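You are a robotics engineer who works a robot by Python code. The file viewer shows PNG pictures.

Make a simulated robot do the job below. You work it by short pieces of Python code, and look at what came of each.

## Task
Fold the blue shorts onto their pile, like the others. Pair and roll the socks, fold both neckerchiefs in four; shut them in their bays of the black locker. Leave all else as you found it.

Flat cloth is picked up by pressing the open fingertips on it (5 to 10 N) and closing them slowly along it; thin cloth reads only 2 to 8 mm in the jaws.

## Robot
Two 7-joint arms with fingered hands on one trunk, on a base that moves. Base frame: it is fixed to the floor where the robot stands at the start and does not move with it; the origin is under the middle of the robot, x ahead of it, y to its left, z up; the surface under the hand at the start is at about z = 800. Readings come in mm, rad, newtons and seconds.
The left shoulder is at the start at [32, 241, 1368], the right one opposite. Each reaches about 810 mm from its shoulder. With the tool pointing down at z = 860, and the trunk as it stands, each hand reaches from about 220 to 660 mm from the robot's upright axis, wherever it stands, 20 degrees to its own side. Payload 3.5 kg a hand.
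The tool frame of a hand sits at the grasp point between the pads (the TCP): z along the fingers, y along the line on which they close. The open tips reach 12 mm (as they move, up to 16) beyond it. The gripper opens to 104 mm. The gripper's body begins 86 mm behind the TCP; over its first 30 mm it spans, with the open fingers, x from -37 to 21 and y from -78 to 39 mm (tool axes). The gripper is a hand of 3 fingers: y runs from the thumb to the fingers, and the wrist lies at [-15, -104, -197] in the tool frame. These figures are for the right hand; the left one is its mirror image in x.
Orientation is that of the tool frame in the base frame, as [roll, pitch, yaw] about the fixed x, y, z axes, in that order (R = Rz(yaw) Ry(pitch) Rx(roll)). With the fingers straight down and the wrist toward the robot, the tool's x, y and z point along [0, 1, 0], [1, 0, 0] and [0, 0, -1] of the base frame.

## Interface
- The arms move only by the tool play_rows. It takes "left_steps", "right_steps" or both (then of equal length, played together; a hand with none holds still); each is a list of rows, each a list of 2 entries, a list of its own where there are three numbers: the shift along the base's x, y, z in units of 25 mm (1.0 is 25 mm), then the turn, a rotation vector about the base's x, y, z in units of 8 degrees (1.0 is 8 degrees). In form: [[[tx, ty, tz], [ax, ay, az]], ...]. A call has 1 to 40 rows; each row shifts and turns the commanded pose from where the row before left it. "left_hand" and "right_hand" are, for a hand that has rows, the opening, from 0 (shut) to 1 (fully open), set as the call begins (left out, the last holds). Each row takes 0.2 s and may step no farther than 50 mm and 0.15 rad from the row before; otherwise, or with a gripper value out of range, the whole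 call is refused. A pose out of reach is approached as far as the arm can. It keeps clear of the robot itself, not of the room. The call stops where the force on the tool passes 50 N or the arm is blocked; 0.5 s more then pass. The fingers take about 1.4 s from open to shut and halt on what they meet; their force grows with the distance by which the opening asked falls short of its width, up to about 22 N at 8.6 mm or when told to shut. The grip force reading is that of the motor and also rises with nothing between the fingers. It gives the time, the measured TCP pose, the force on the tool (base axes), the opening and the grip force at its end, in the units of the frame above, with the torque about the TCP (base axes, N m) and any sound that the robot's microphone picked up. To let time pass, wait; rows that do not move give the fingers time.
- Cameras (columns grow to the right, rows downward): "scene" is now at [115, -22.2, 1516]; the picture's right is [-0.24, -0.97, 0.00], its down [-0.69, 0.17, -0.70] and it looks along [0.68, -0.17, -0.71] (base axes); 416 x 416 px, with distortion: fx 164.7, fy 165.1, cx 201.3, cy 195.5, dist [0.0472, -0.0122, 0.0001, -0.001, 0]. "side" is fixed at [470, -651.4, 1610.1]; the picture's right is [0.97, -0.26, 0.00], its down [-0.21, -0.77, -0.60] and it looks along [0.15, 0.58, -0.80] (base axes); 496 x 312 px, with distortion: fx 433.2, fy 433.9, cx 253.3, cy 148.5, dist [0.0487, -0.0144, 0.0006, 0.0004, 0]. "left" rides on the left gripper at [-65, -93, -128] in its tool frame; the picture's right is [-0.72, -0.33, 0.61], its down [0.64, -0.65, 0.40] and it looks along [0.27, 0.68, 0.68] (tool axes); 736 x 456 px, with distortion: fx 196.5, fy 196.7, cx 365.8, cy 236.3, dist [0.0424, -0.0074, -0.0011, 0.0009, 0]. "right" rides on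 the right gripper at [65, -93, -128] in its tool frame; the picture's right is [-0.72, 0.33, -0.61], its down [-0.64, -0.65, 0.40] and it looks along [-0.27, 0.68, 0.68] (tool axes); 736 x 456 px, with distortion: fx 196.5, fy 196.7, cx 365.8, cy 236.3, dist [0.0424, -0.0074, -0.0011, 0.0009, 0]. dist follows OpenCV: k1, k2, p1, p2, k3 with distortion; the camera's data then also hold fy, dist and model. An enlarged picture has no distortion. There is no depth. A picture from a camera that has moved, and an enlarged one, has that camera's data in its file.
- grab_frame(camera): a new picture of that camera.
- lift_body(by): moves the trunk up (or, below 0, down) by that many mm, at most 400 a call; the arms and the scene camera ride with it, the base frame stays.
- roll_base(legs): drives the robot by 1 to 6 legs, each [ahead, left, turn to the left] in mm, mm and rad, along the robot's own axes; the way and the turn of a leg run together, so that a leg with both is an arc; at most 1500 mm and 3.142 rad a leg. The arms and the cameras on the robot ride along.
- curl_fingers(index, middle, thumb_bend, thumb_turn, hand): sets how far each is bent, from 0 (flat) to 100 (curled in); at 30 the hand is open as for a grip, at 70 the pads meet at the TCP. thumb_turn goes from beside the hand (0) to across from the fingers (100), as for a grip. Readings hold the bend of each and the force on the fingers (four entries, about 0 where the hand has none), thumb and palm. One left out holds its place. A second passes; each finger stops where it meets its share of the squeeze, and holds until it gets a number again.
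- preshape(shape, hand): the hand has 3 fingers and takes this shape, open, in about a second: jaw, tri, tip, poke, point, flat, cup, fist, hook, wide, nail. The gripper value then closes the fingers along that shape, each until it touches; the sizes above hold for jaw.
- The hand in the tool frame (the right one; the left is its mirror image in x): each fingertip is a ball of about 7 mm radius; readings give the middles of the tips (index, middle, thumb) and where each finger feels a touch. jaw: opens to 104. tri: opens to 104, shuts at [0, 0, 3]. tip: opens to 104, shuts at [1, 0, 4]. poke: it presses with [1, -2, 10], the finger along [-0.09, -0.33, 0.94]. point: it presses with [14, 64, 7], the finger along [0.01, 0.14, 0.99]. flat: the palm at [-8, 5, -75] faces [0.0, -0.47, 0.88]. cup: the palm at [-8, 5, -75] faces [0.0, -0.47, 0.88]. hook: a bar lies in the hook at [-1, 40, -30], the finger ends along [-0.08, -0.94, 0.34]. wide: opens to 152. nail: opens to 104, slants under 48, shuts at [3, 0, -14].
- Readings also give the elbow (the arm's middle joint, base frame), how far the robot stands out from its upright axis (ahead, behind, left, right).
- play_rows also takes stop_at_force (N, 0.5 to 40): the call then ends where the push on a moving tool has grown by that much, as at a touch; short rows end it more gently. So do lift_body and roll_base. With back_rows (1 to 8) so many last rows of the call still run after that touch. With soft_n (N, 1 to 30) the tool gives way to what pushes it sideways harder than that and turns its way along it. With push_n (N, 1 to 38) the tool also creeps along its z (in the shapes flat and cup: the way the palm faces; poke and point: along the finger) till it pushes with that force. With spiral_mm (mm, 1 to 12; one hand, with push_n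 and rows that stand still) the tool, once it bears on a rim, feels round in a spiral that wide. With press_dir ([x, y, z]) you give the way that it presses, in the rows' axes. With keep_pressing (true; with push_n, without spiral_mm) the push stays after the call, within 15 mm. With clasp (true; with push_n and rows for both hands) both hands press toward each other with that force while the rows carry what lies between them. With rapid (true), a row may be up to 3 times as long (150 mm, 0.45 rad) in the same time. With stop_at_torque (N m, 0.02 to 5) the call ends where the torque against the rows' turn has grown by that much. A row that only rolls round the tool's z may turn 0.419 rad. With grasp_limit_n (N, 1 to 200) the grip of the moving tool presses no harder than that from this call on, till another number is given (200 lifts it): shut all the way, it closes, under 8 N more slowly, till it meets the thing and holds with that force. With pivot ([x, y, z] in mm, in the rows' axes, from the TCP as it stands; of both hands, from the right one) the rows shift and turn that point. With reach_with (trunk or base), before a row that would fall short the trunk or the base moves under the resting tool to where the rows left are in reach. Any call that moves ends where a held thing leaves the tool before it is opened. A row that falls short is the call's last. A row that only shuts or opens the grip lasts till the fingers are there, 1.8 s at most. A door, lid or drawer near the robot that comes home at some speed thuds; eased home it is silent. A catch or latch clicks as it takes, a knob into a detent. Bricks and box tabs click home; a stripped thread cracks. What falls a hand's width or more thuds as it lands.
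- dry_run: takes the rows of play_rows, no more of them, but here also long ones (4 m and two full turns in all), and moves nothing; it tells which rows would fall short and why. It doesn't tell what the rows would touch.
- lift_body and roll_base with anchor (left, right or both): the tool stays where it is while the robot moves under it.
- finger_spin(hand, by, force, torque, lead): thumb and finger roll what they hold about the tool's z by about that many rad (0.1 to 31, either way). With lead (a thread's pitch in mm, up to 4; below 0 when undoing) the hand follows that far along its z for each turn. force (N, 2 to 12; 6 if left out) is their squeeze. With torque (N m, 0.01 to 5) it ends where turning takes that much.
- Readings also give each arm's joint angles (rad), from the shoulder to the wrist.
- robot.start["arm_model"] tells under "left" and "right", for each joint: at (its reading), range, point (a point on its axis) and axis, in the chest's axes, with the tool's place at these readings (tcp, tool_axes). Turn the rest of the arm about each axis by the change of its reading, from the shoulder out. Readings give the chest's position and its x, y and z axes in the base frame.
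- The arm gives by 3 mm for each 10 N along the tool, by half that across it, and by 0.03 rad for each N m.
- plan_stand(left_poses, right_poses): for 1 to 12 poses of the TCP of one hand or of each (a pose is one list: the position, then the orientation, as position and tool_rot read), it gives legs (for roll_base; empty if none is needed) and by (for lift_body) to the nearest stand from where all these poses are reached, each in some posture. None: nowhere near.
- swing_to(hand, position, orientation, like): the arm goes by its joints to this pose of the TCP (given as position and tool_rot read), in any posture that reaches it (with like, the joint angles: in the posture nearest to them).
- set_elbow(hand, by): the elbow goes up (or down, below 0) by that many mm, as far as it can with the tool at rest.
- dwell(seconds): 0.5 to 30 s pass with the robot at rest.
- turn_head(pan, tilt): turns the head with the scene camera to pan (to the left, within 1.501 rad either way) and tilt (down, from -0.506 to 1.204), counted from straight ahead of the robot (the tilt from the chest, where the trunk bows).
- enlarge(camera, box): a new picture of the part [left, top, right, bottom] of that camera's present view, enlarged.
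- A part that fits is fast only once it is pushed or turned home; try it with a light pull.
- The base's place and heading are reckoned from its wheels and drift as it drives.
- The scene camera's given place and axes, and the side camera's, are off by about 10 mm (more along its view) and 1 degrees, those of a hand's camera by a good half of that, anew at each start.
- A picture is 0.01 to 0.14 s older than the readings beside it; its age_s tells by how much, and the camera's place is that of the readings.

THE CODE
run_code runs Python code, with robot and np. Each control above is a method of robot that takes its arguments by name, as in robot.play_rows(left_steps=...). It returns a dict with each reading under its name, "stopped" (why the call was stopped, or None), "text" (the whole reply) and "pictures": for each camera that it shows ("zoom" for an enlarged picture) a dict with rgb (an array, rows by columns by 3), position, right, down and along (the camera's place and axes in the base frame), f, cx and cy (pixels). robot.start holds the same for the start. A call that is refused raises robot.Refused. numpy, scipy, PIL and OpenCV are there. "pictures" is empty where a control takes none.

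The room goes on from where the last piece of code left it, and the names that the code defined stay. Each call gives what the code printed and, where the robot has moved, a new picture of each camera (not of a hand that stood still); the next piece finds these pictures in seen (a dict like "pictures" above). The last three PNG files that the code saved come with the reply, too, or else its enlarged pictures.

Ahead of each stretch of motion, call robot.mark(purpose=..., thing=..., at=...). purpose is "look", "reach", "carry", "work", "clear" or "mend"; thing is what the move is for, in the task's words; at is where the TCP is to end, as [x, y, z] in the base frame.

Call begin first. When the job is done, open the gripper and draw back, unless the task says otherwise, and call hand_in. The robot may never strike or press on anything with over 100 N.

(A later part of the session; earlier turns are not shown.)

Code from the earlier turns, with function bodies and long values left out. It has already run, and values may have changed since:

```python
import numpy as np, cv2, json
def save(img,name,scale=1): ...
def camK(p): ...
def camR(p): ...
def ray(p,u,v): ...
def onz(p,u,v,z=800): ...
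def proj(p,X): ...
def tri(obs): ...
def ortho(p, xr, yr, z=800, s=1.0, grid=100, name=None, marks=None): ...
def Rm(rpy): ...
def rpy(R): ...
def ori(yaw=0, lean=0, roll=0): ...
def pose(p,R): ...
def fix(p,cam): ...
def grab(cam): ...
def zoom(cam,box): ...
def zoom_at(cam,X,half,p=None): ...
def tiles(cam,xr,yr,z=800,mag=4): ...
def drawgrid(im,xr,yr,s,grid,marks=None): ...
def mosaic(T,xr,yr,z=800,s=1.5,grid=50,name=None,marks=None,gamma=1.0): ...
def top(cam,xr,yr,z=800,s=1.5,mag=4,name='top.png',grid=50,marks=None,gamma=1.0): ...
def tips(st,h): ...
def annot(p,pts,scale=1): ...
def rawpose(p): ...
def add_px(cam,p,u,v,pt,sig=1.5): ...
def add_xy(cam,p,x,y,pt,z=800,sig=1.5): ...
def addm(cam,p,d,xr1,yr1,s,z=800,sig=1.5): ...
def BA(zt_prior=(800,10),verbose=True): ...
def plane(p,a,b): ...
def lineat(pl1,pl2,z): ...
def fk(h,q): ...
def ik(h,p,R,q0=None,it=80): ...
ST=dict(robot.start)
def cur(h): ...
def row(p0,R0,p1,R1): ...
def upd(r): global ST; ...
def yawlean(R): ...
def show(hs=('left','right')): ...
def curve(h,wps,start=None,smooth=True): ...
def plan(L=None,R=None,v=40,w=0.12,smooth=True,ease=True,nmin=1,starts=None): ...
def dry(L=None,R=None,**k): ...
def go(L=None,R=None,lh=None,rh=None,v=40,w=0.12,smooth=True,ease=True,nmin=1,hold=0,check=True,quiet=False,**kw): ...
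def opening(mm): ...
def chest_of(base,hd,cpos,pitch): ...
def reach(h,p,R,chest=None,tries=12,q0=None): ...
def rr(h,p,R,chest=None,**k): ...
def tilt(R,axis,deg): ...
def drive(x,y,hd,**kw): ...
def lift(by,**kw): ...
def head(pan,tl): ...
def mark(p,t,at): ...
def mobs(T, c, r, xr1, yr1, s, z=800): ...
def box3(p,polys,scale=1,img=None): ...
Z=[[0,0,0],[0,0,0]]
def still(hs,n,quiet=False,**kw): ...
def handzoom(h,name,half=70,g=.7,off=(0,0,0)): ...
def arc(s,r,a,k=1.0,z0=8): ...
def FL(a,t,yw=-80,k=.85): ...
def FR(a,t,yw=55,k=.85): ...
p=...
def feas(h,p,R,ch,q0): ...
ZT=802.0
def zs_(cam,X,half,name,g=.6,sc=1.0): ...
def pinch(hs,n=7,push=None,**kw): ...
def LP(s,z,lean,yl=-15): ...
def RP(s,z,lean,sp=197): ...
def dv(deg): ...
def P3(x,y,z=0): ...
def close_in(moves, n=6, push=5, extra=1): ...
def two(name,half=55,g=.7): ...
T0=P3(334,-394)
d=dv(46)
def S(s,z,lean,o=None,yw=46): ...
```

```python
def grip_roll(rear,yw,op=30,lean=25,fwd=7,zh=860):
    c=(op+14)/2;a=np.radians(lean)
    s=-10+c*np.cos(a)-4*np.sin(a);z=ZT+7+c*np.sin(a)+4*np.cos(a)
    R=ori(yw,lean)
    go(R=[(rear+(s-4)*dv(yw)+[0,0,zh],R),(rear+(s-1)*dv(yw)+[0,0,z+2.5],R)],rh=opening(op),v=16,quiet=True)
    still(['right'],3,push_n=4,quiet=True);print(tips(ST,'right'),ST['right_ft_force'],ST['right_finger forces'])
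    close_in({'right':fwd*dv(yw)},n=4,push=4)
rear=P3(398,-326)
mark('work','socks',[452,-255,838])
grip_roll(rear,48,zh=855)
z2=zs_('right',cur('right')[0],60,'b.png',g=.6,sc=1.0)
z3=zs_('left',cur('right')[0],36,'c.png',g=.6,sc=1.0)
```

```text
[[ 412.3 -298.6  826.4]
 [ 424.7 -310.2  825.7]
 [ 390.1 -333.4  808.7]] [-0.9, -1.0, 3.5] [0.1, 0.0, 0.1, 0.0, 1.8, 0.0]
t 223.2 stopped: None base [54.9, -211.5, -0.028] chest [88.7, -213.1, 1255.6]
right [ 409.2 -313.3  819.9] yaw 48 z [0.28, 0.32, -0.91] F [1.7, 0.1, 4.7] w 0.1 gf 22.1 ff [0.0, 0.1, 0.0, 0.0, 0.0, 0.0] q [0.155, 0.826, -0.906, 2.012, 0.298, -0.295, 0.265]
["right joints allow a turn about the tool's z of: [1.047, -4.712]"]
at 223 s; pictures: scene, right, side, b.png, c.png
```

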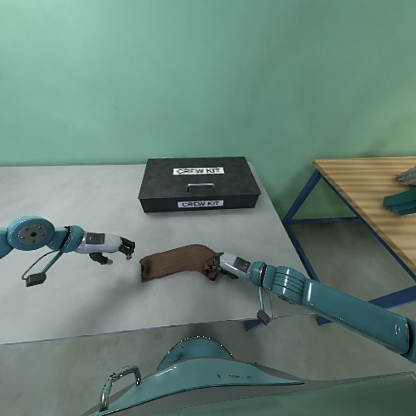

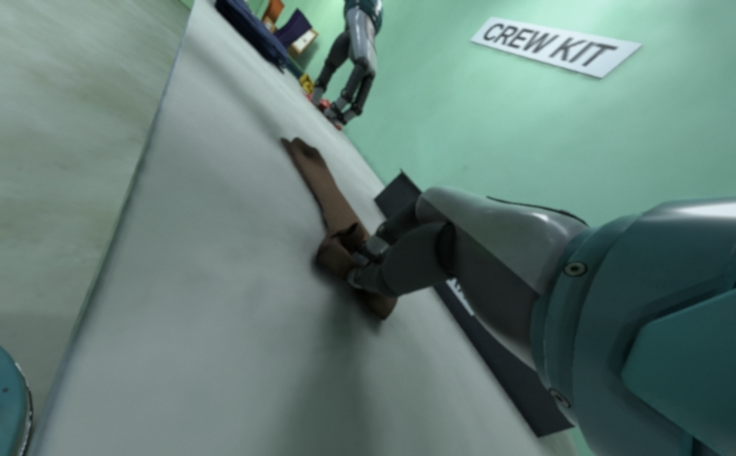

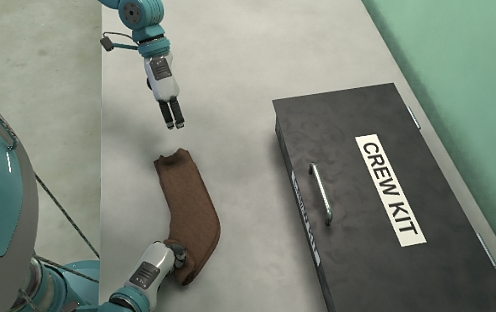

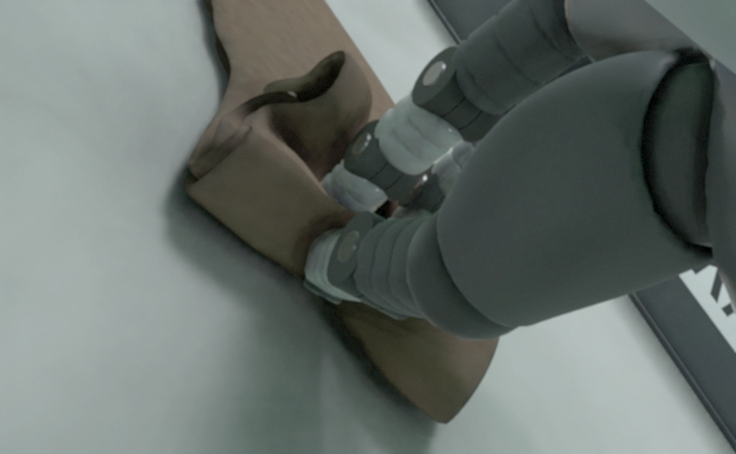

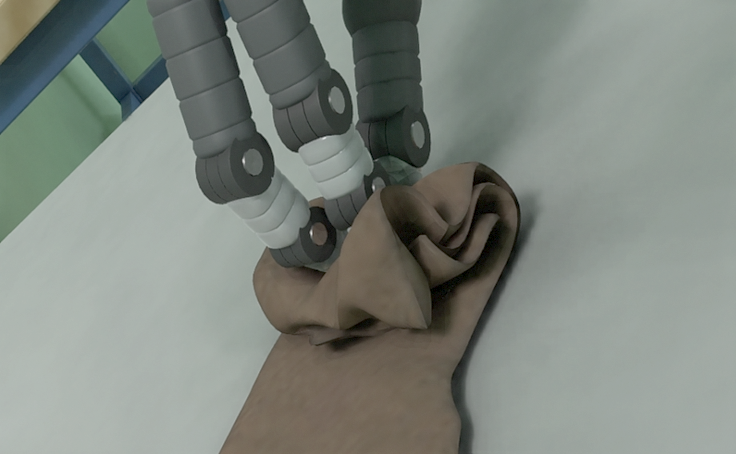

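```python
Rp=[([414,-307,840],ori(50,12)),([427,-292,864],ori(57,-8)),([442,-270,870],ori(65,-28)),([452,-250,860],ori(71,-43)),([456,-238,842],ori(74,-50))]
go(R=Rp,v=13,w=.1)
z2=zs_('right',cur('right')[0]+[0,0,-10],70,'b.png',g=.6,sc=1.0)
z3=zs_('scene',cur('right')[0],32,'c.png',g=.6,sc=1.6)
```

```text
t 226.8 stopped: None base [54.9, -211.5, -0.028] chest [88.9, -213.1, 1256.1]
right [ 457.7 -237.5  840.7] yaw 73 z [-0.21, -0.74, -0.64] F [0.8, 0.1, -0.3] w 0.1 gf 22.0 ff [0.0, 0.0, 0.0, 0.0, 0.0, 0.1] q [1.107, -0.108, -1.466, 1.045, 0.974, -1.662, -0.147]
["right joints allow a turn about the tool's z of: [1.571, -0.524]"]
at 227 s; pictures: scene, right, side, b.png, c.png
```

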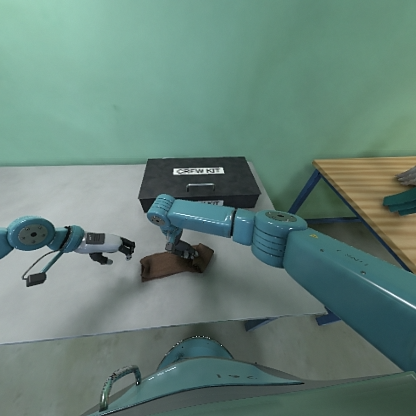

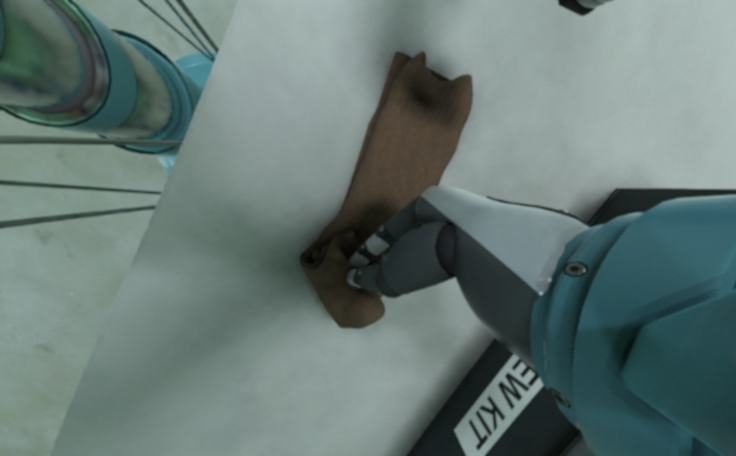

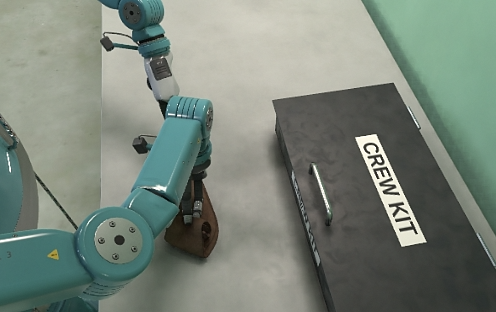

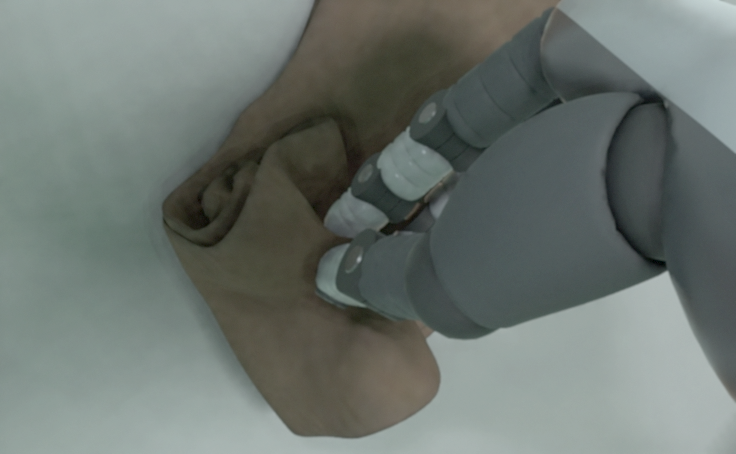

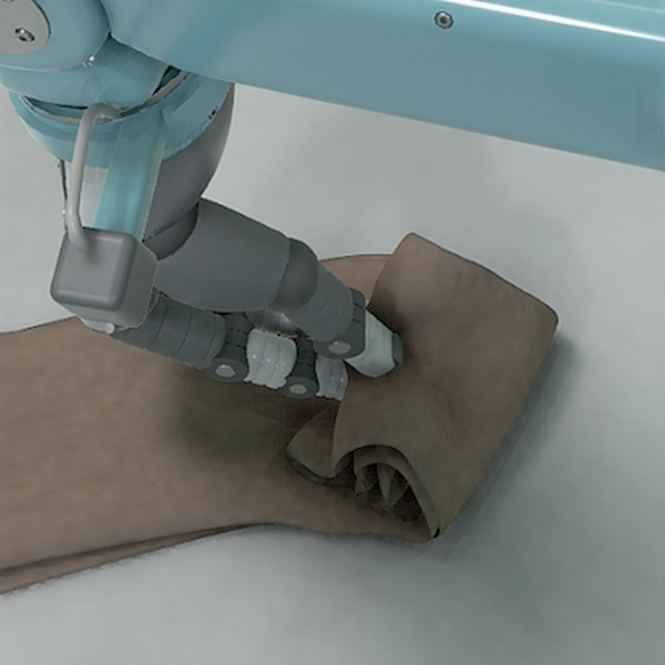

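```python
pR,RR=cur('right');d3=dv(76)
mark('work','socks',[445,-275,880])
go(R=[(pR+8*d3+[0,0,1],ori(76,-44)),(pR+22*d3+[0,0,2],ori(78,-30))],rh=opening(14),v=10,w=.1,quiet=True)
go(R=[(pR+22*d3+[0,0,24],ori(78,-18)),(pR-10*d3+[0,0,46],ori(76,2)),(pR-40*d3+[0,0,44],ori(74,15))],rh=opening(50),v=22,w=.12)
T6=top('scene',(340,560),(-360,-20),z=822,s=3,mag=4,name='a.png',gamma=.6,grid=20)
z2=zs_('right',[450,-250,820],75,'b.png',g=.6,sc=1.1)
z3=zs_('left',[450,-250,820],45,'c.png',g=.6,sc=1.1)
```

```text
t 230.8 stopped: None base [54.9, -211.5, -0.028] chest [89.0, -213.0, 1255.6]
right [ 448.5 -276.6  886.4] yaw 74 z [0.07, 0.25, -0.97] F [-0.6, 0.4, 0.5] w 48.0 gf 0.1 ff [0.0, 0.1, 0.0, 0.0, 0.0, 0.1] q [0.738, 0.761, -1.121, 1.923, 1.269, -0.702, -0.478]
["right joints allow a turn about the tool's z of: [2.269, -3.316]"]
at 231 s; pictures: scene, right, side, a.png, b.png, c.png
```

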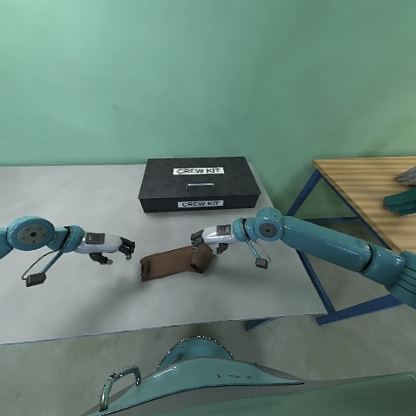

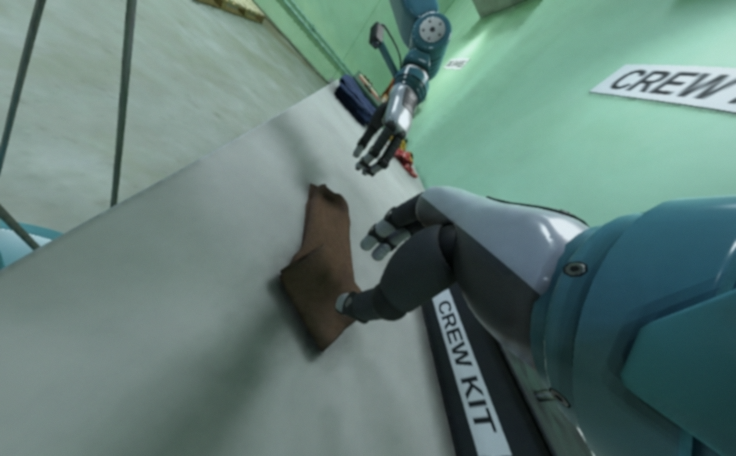

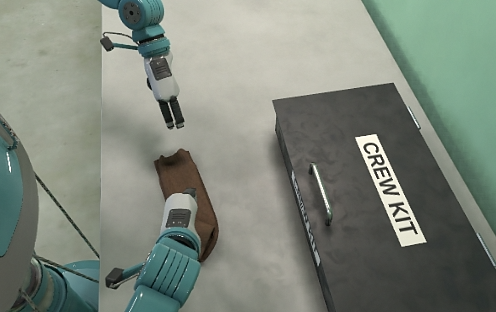

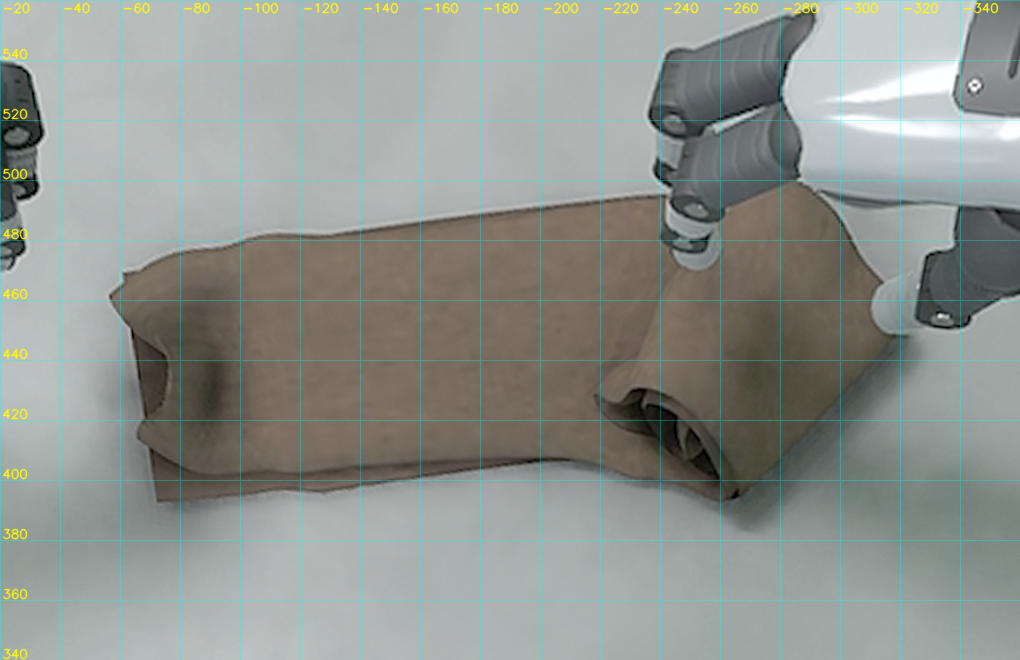

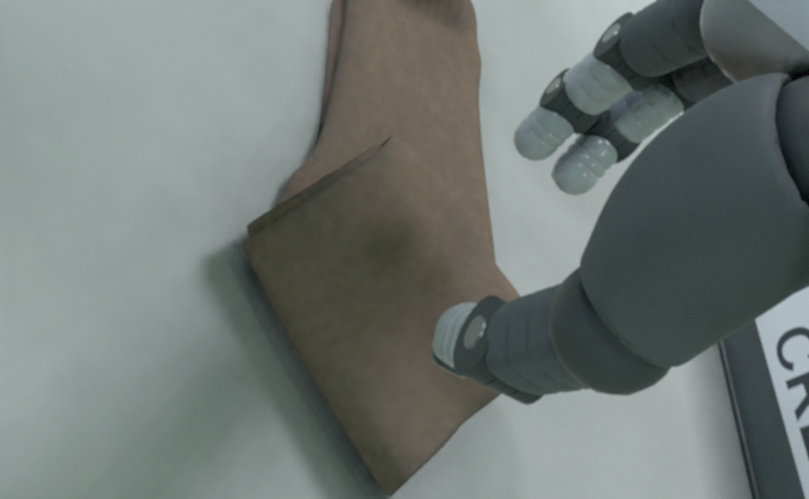

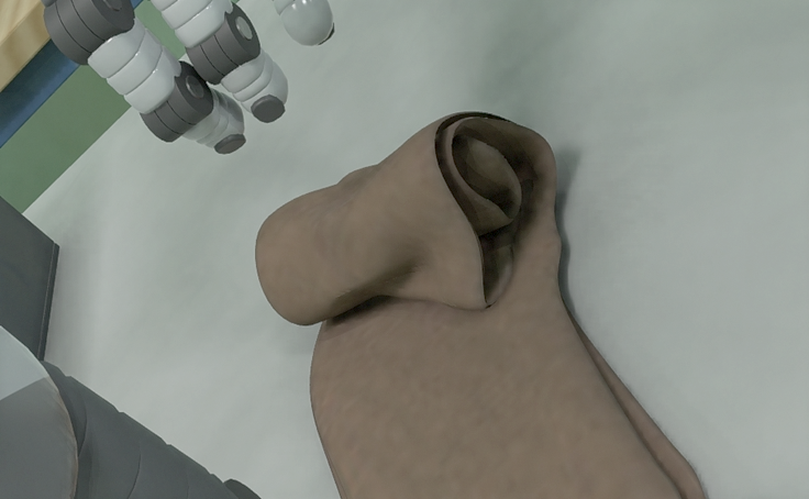

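```python
C=P3(443,-266);R0=ori(50,25)
mark('work','socks',[452,-222,836])
go(R=[(C-6*dv(50)+[0,0,862],R0),(C-6*dv(50)+[0,0,829],R0)],rh=opening(56),v=14,quiet=True)
print(tips(ST,'right'),ST['right_ft_force'])
still(['right'],7,right_hand=opening(12),grasp_limit_n=6)
print(ST['right_fingertips'])
z2=zs_('right',cur('right')[0],70,'b.png',g=.6,sc=1.0)
z3=zs_('left',cur('right')[0],45,'c.png',g=.6,sc=1.0)
```

```text
[[ 455.  -241.6  839.8]
 [ 468.8 -251.1  840. ]
 [ 418.7 -295.2  810.7]] [-0.2, -0.5, 0.2]
t 234.9 stopped: None base [54.9, -211.5, -0.028] chest [88.9, -213.2, 1255.6]
right [ 438.4 -270.6  828.9] yaw 50 z [0.27, 0.32, -0.91] F [0.5, -0.6, -0.4] w 9.8 gf 1.0 ff [0.1, 0.0, 0.0, 0.0, 0.1, 0.1] q [0.222, 0.654, -0.869, 1.951, 0.471, -0.433, 0.045]
["right joints allow a turn about the tool's z of: [0.873, -0.524]"]
[[5.8, 10.6, 4.3], [-11.4, 11.0, 3.4], [-0.3, -14.4, 3.3]]
at 235 s; pictures: scene, right, side, b.png, c.png
```

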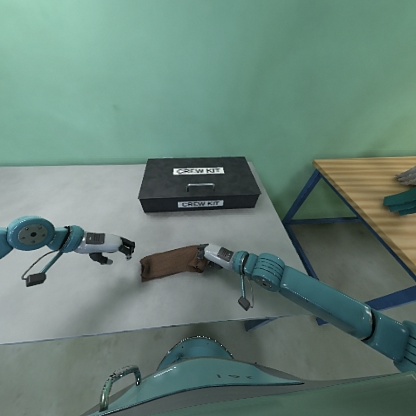

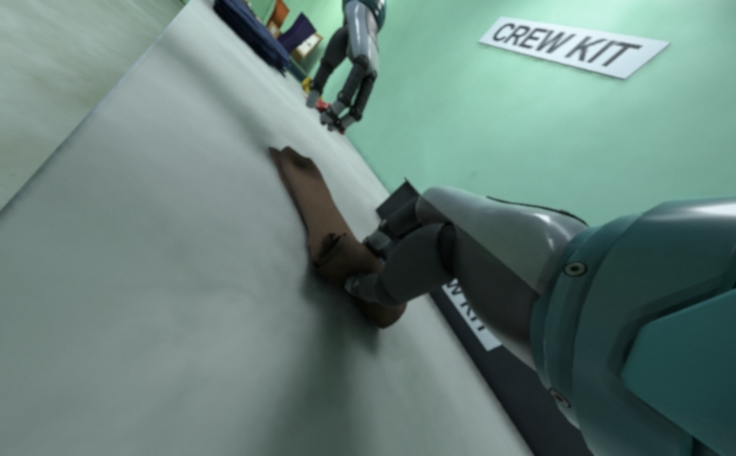

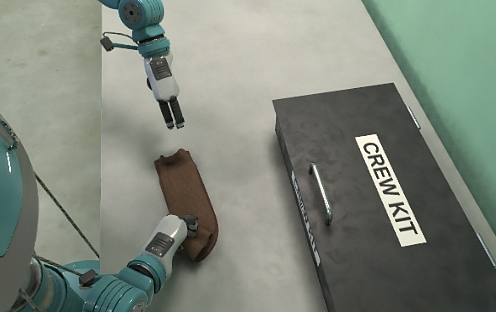

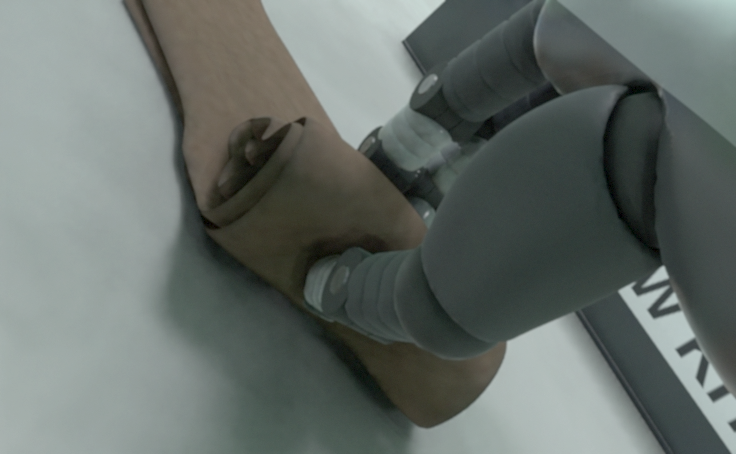

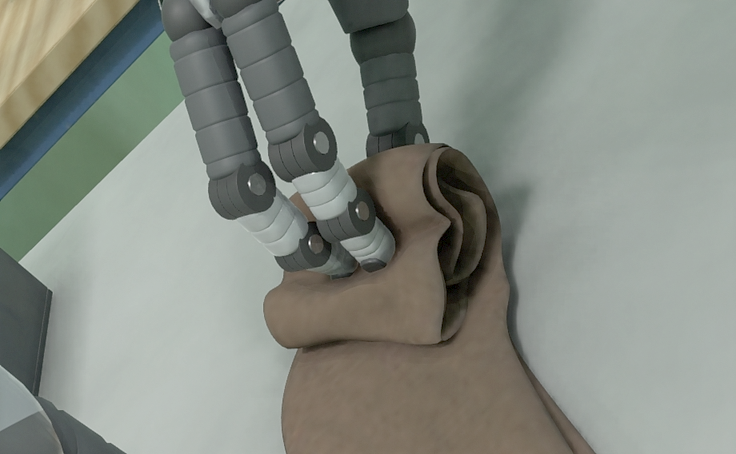

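```python
still(['right'],2,right_hand=0,grasp_limit_n=10,quiet=True)
Rp=[([441,-264,850],ori(56,12)),([447,-245,870],ori(74,-12))]
go(R=Rp,v=13,w=.1)
z3=zs_('left',cur('right')[0]+[0,0,-25],50,'a.png',g=.6,sc=1.0)
Rp=[([451,-220,870],ori(92,-32)),([451,-198,858],ori(102,-45)),([449,-186,844],ori(104,-50))]
dry(R=Rp,v=13,w=.1)
```

```text
t 238.2 stopped: None base [54.9, -211.5, -0.028] chest [88.9, -213.2, 1255.6]
right [ 447.5 -246.6  869.1] yaw 74 z [-0.06, -0.2, -0.98] F [0.0, -0.4, -0.1] w 5.4 gf 10.2 ff [0.0, 0.2, 0.0, 0.0, 0.1, 0.1] q [0.855, 0.396, -1.141, 1.784, 0.93, -1.316, -0.168]
["right joints allow a turn about the tool's z of: [1.571, -2.793]"]
11 rows: every row is in reach
at 238 s; pictures: scene, right, side, a.png
```

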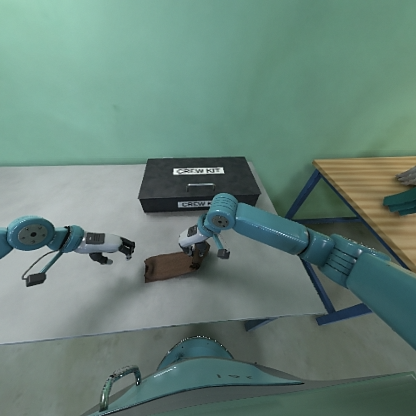

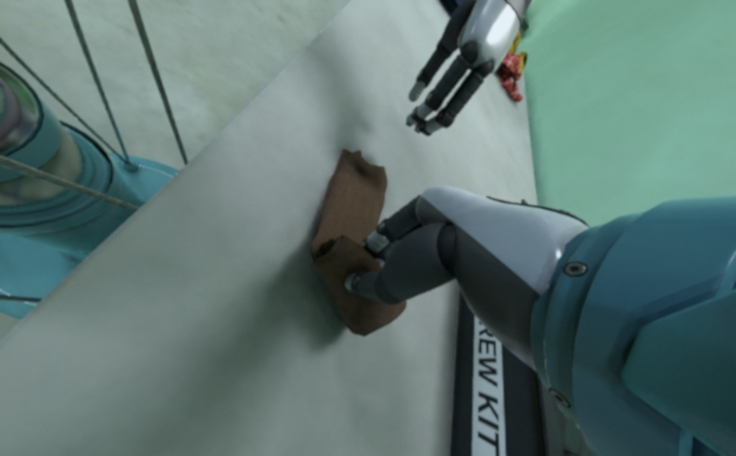

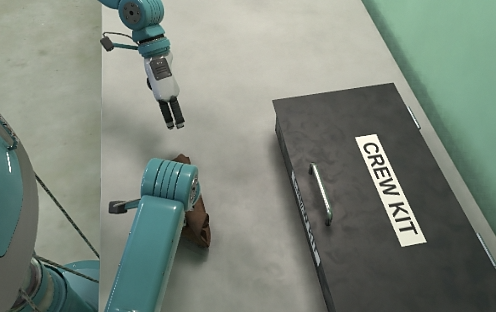

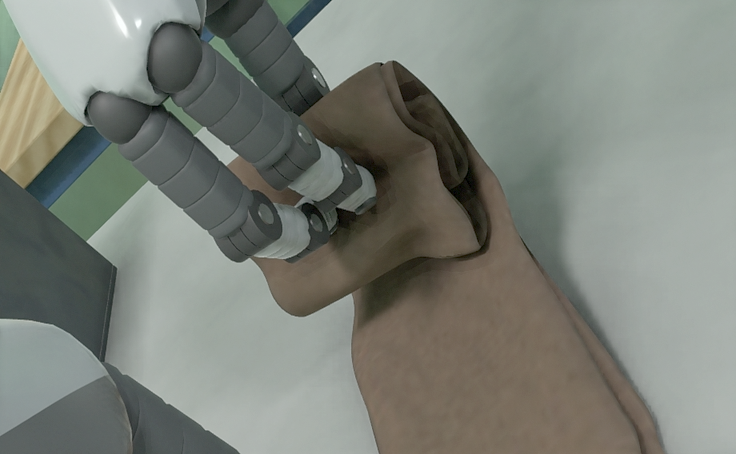

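```python
pL,RL=cur('left')
Rp=[([448,-228,868],ori(92,-35)),([446,-208,855],ori(103,-48)),([443,-192,843],ori(106,-52))]
go(L=[(pL+[-3,25,0],RL),(pL+[-8,50,0],RL),(pL+[-10,65,0],RL)],R=Rp,v=13,w=.1)
z2=zs_('right',cur('right')[0]+[0,0,-10],80,'b.png',g=.6,sc=1.0)
z3=zs_('scene',cur('right')[0],32,'c.png',g=.6,sc=1.6)
```

```text
t 241.1 stopped: None base [54.9, -211.5, -0.028] chest [88.8, -213.1, 1255.8]
left [444.   61.6 882.3] yaw -78 z [0.01, -0.04, -1.0] F [0.3, 0.3, -1.0] w 36.1 gf 0.0 ff [0.1, 0.0, 0.0, 0.0, 0.0, 0.0] q [0.986, 1.272, -1.372, 1.847, 1.897, -0.761, -1.103]
right [ 443.8 -191.8  842.8] yaw 106 z [0.22, -0.76, -0.62] F [0.0, -0.8, 0.1] w 5.4 gf 10.4 ff [0.0, 0.0, 0.1, 0.0, 0.1, 0.0] q [1.107, -0.236, -1.597, 1.094, 0.909, -1.655, -0.496]
["left joints allow a turn about the tool's z of: [2.793, -0.349]", "right joints allow a turn about the tool's z of: [1.571, -0.349]"]
at 241 s; pictures: scene, right, left, side, b.png, c.png
```

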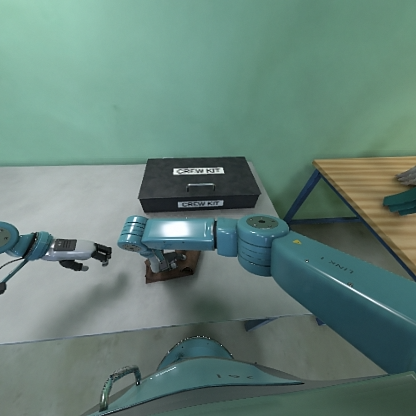

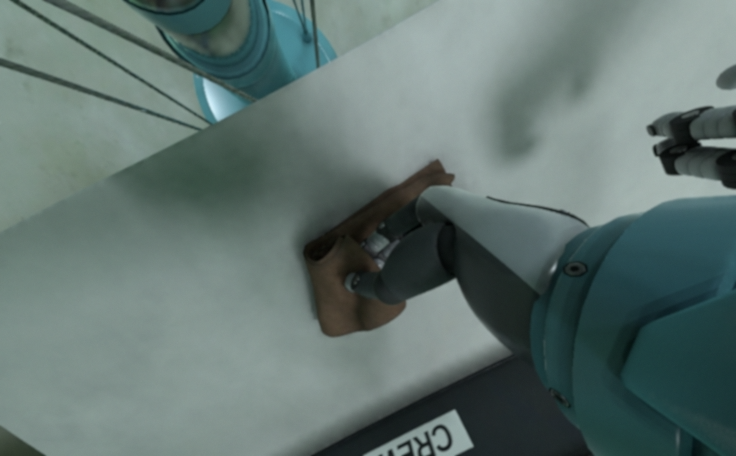

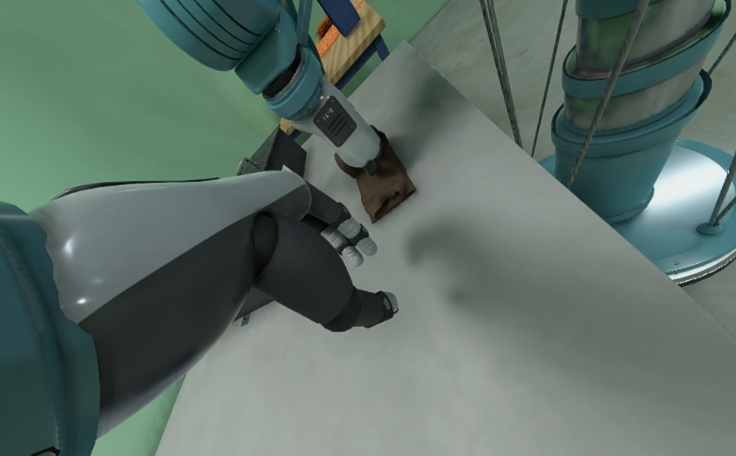

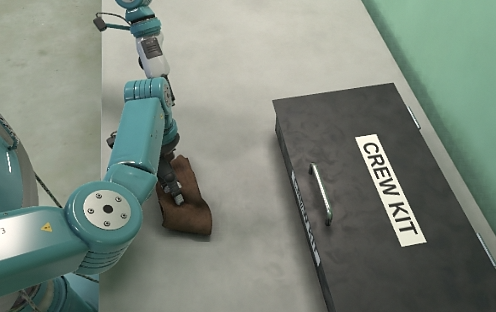

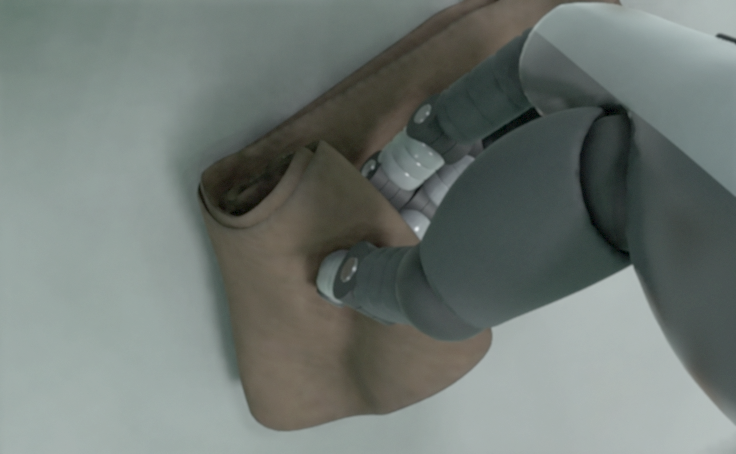

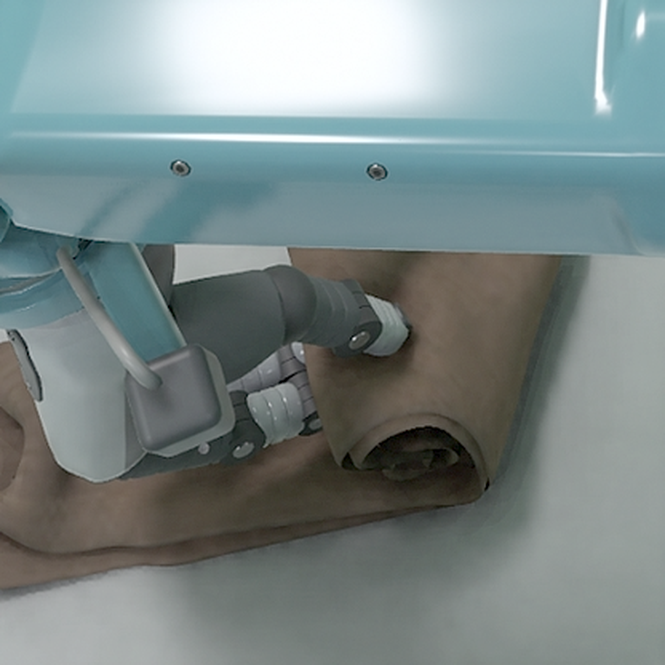

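```python
pR,RR=cur('right');d3=dv(104)
mark('work','socks',[445,-215,890])
go(R=[(pR+10*d3+[0,0,2],ori(104,-45)),(pR+30*d3+[0,0,4],ori(102,-28))],rh=opening(22),v=10,w=.1,quiet=True)
go(R=[(pR+32*d3+[0,0,28],ori(100,-16)),(pR+5*d3+[0,0,50],ori(98,3)),(pR-25*d3+[0,0,48],ori(96,15))],rh=opening(62),v=22,w=.12)
T6=top('scene',(340,560),(-300,-20),z=825,s=3,mag=4,name='a.png',gamma=.6,grid=20)
z2=zs_('side',[440,-180,820],50,'b.png',g=.6,sc=1.8)
z3=zs_('left',[440,-180,820],42,'c.png',g=.6,sc=1.1)
```

```text
t 244.7 stopped: None base [54.9, -211.5, -0.028] chest [88.9, -213.4, 1255.2]
right [ 450.  -215.4  891.3] yaw 96 z [-0.03, 0.26, -0.97] F [0.2, 0.2, 0.3] w 61.3 gf 0.0 ff [0.0, 0.0, 0.0, 0.0, 0.1, 0.1] q [0.833, 0.48, -1.084, 1.644, 1.55, -1.004, -0.934]
["right joints allow a turn about the tool's z of: [2.443, -2.618]"]
at 245 s; pictures: scene, right, side, a.png, b.png, c.png
```

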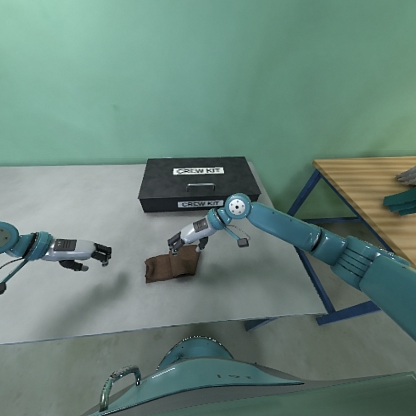

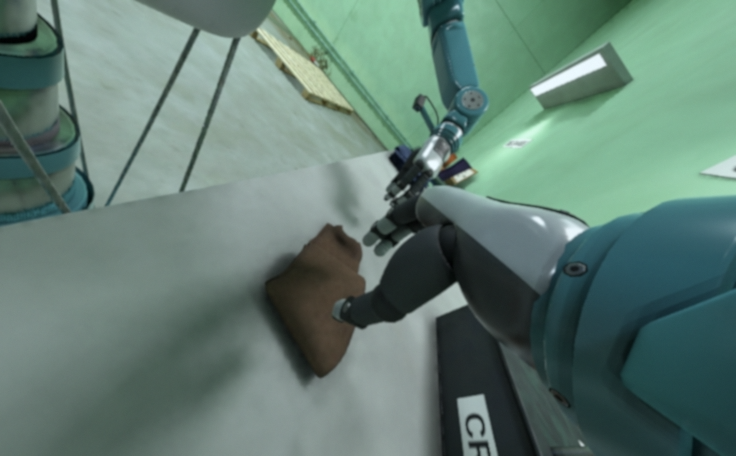

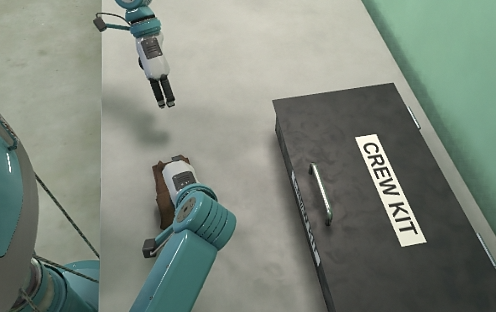

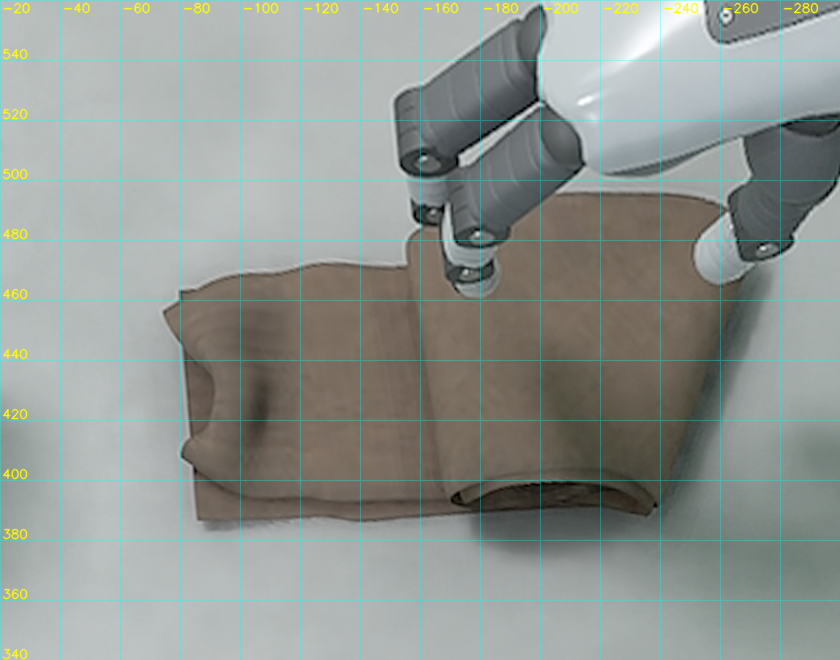

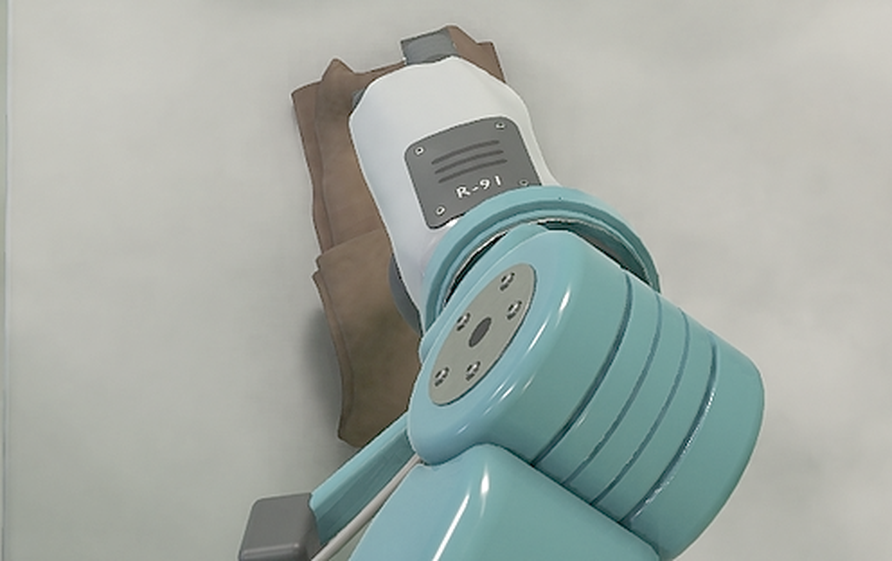

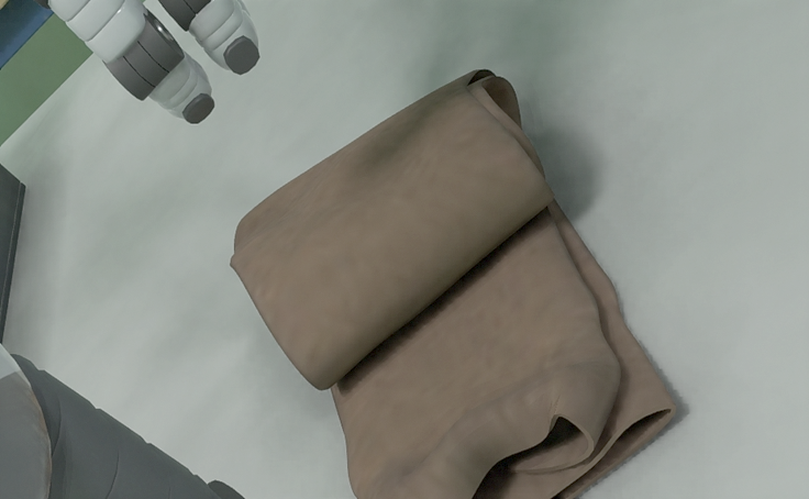

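```python
C=P3(444,-214);R0=ori(86,15)
mark('work','socks',[436,-130,846])
go(R=[(C+[0,0,865],R0),(C+[0,0,826],R0)],rh=opening(80),v=14,quiet=True)
print(tips(ST,'right'),ST['right_ft_force'])
r=upd(robot.play_rows(right_steps=[[[0,0.06,0.012],[0,0,0]]]*10+[Z],right_hand=opening(10),grasp_limit_n=7));show(['right'])
print(ST['right_fingertips'])
z2=zs_('scene',cur('right')[0],32,'b.png',g=.6,sc=1.6)
z3=zs_('left',cur('right')[0],42,'c.png',g=.6,sc=1.0)
```

```text
[[ 441.6 -165.7  833.7]
 [ 459.  -168.2  833.5]
 [ 441.3 -258.4  810.3]] [0.0, -0.7, 0.0]
t 249.1 stopped: None base [54.9, -211.5, -0.028] chest [88.9, -213.2, 1255.2]
right [ 443.5 -199.3  829.6] yaw 86 z [0.02, 0.26, -0.97] F [-0.6, -0.9, 0.7] w 12.3 gf 6.5 ff [0.1, 0.1, 0.1, 0.0, 0.0, 0.0] q [0.696, 0.449, -1.124, 1.606, 1.349, -0.792, -0.824]
["right joints allow a turn about the tool's z of: [1.571, -2.793]"]
[[5.8, 8.1, 3.5], [-11.7, 9.6, 4.4], [-0.1, -17.2, 2.2]]
at 249 s; pictures: scene, right, side, b.png, c.png
```

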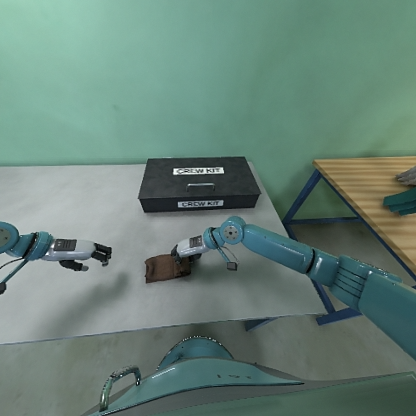

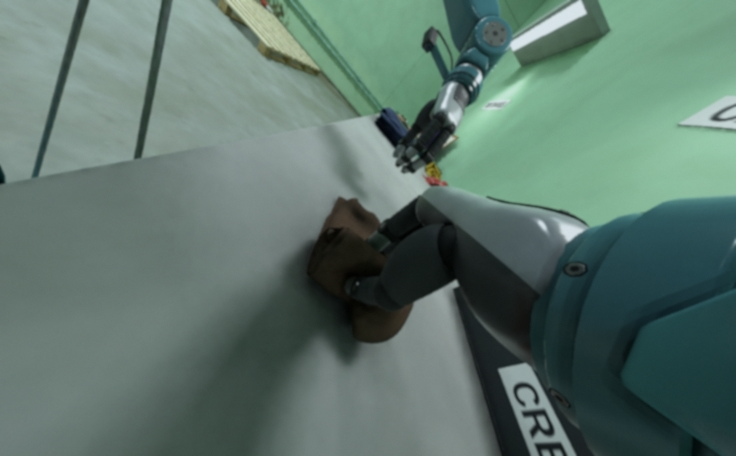

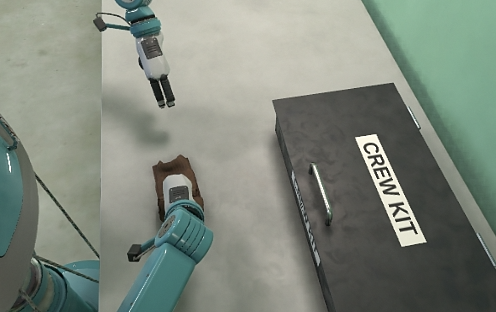

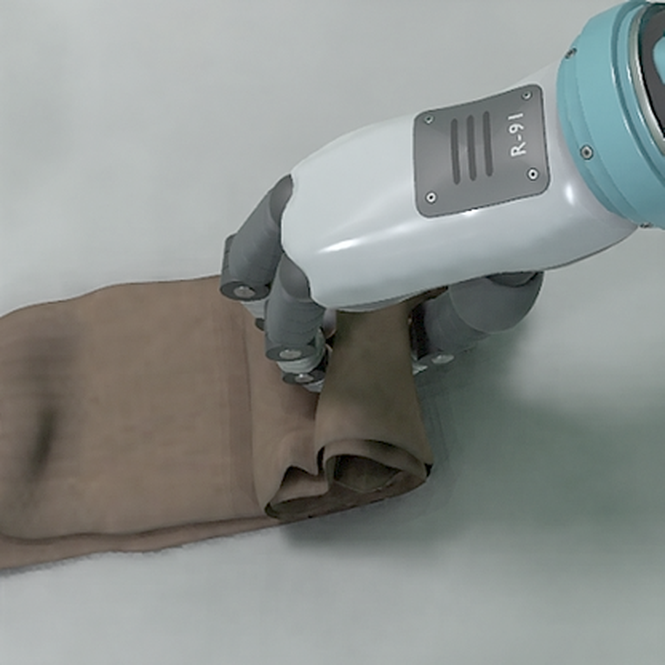

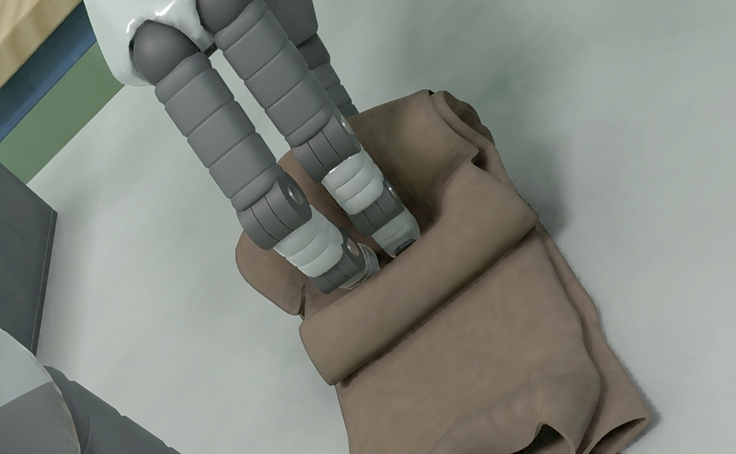

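```python
import inspect, time
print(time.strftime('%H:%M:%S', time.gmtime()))
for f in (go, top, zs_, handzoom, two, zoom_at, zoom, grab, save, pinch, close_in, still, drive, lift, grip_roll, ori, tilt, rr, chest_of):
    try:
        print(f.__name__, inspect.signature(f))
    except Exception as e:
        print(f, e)
show(['left','right'])
p=grab('scene'); save(p['rgb'],'a_scene',2)
p=grab('side'); save(p['rgb'],'a_side',2)
p=grab('right'); save(p['rgb'],'a_right',1)
```

```text
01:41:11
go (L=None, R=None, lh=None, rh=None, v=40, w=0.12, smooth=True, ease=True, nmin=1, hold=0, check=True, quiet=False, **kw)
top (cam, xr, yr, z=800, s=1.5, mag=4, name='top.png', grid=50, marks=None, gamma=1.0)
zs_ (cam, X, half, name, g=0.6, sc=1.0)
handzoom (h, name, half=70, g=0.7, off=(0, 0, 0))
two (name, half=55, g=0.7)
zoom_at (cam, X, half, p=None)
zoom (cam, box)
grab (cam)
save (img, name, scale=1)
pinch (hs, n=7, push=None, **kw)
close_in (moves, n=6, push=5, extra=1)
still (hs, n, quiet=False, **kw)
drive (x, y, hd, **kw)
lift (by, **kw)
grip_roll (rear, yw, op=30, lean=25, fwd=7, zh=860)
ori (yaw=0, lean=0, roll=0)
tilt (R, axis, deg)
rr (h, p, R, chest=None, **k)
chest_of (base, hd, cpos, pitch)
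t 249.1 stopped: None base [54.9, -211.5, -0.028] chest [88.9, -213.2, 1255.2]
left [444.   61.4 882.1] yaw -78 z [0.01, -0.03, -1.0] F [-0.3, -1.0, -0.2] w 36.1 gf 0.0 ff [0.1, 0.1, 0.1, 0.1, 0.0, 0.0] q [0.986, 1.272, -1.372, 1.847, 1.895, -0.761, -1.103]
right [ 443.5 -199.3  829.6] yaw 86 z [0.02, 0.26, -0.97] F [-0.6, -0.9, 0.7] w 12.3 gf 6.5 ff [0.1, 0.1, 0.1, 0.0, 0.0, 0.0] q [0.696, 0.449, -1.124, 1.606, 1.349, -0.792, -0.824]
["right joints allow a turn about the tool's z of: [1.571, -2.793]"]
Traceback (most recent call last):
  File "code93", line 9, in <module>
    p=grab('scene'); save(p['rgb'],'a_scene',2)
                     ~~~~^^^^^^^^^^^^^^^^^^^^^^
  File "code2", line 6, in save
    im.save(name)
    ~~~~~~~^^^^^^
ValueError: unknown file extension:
at 249 s; pictures: none, as the robot has not moved
```

```python
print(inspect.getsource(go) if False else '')
p=grab('scene'); save(p['rgb'],'a_scene.png',2)
zs_('side',P3(440,-170,815),110,'a_side.png')
p=grab('right'); save(p['rgb'],'a_right.png',1)
```

```text
at 249 s; pictures: a_scene.png, a_side.png, a_right.png
```

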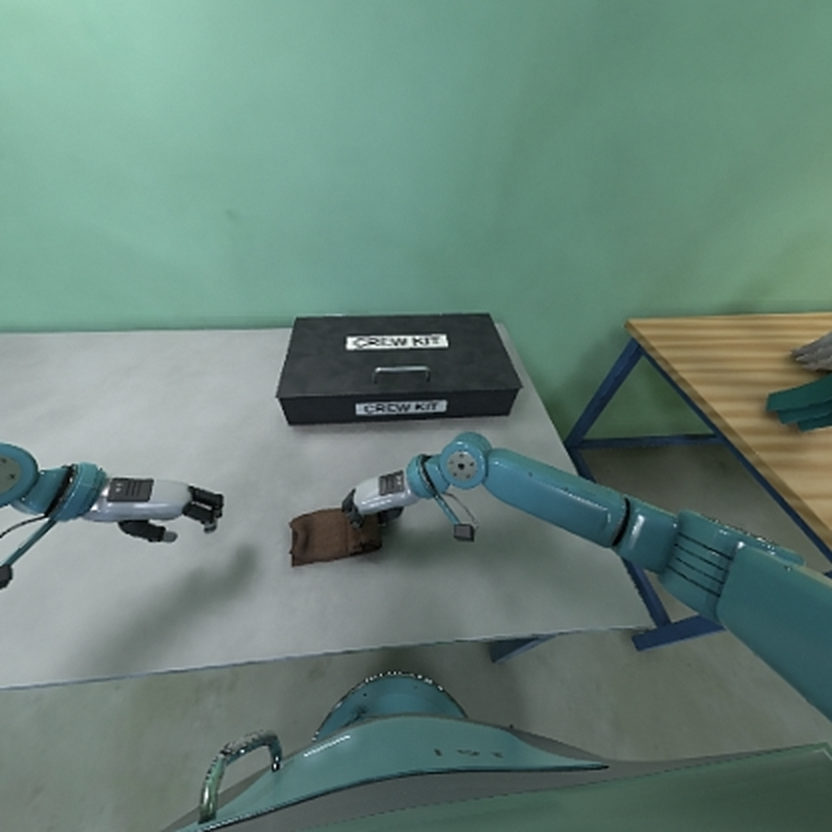

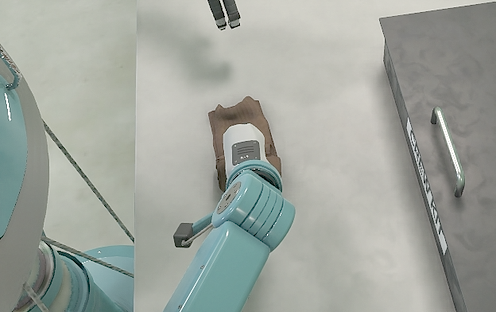

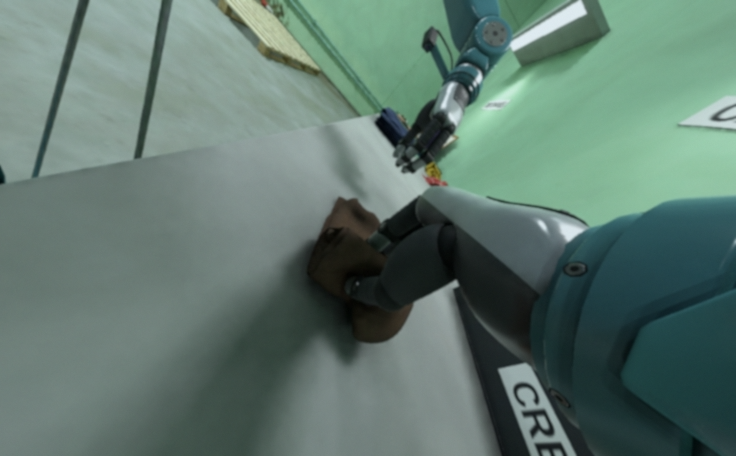

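```python
zs_('left',P3(440,-160,820),90,'a_left.png',0.6,1.3)
zs_('scene',P3(440,-160,820),110,'a_scene.png',0.6,2)
zs_('right',P3(440,-180,820),70,'a_right.png',0.6,1.3)
print(tips(ST,'right'))
```

```text
[[ 438.3 -190.2  828.3]
 [ 455.9 -189.7  827.8]
 [ 442.5 -215.3  823. ]]
at 249 s; pictures: a_left.png, a_scene.png, a_right.png
```

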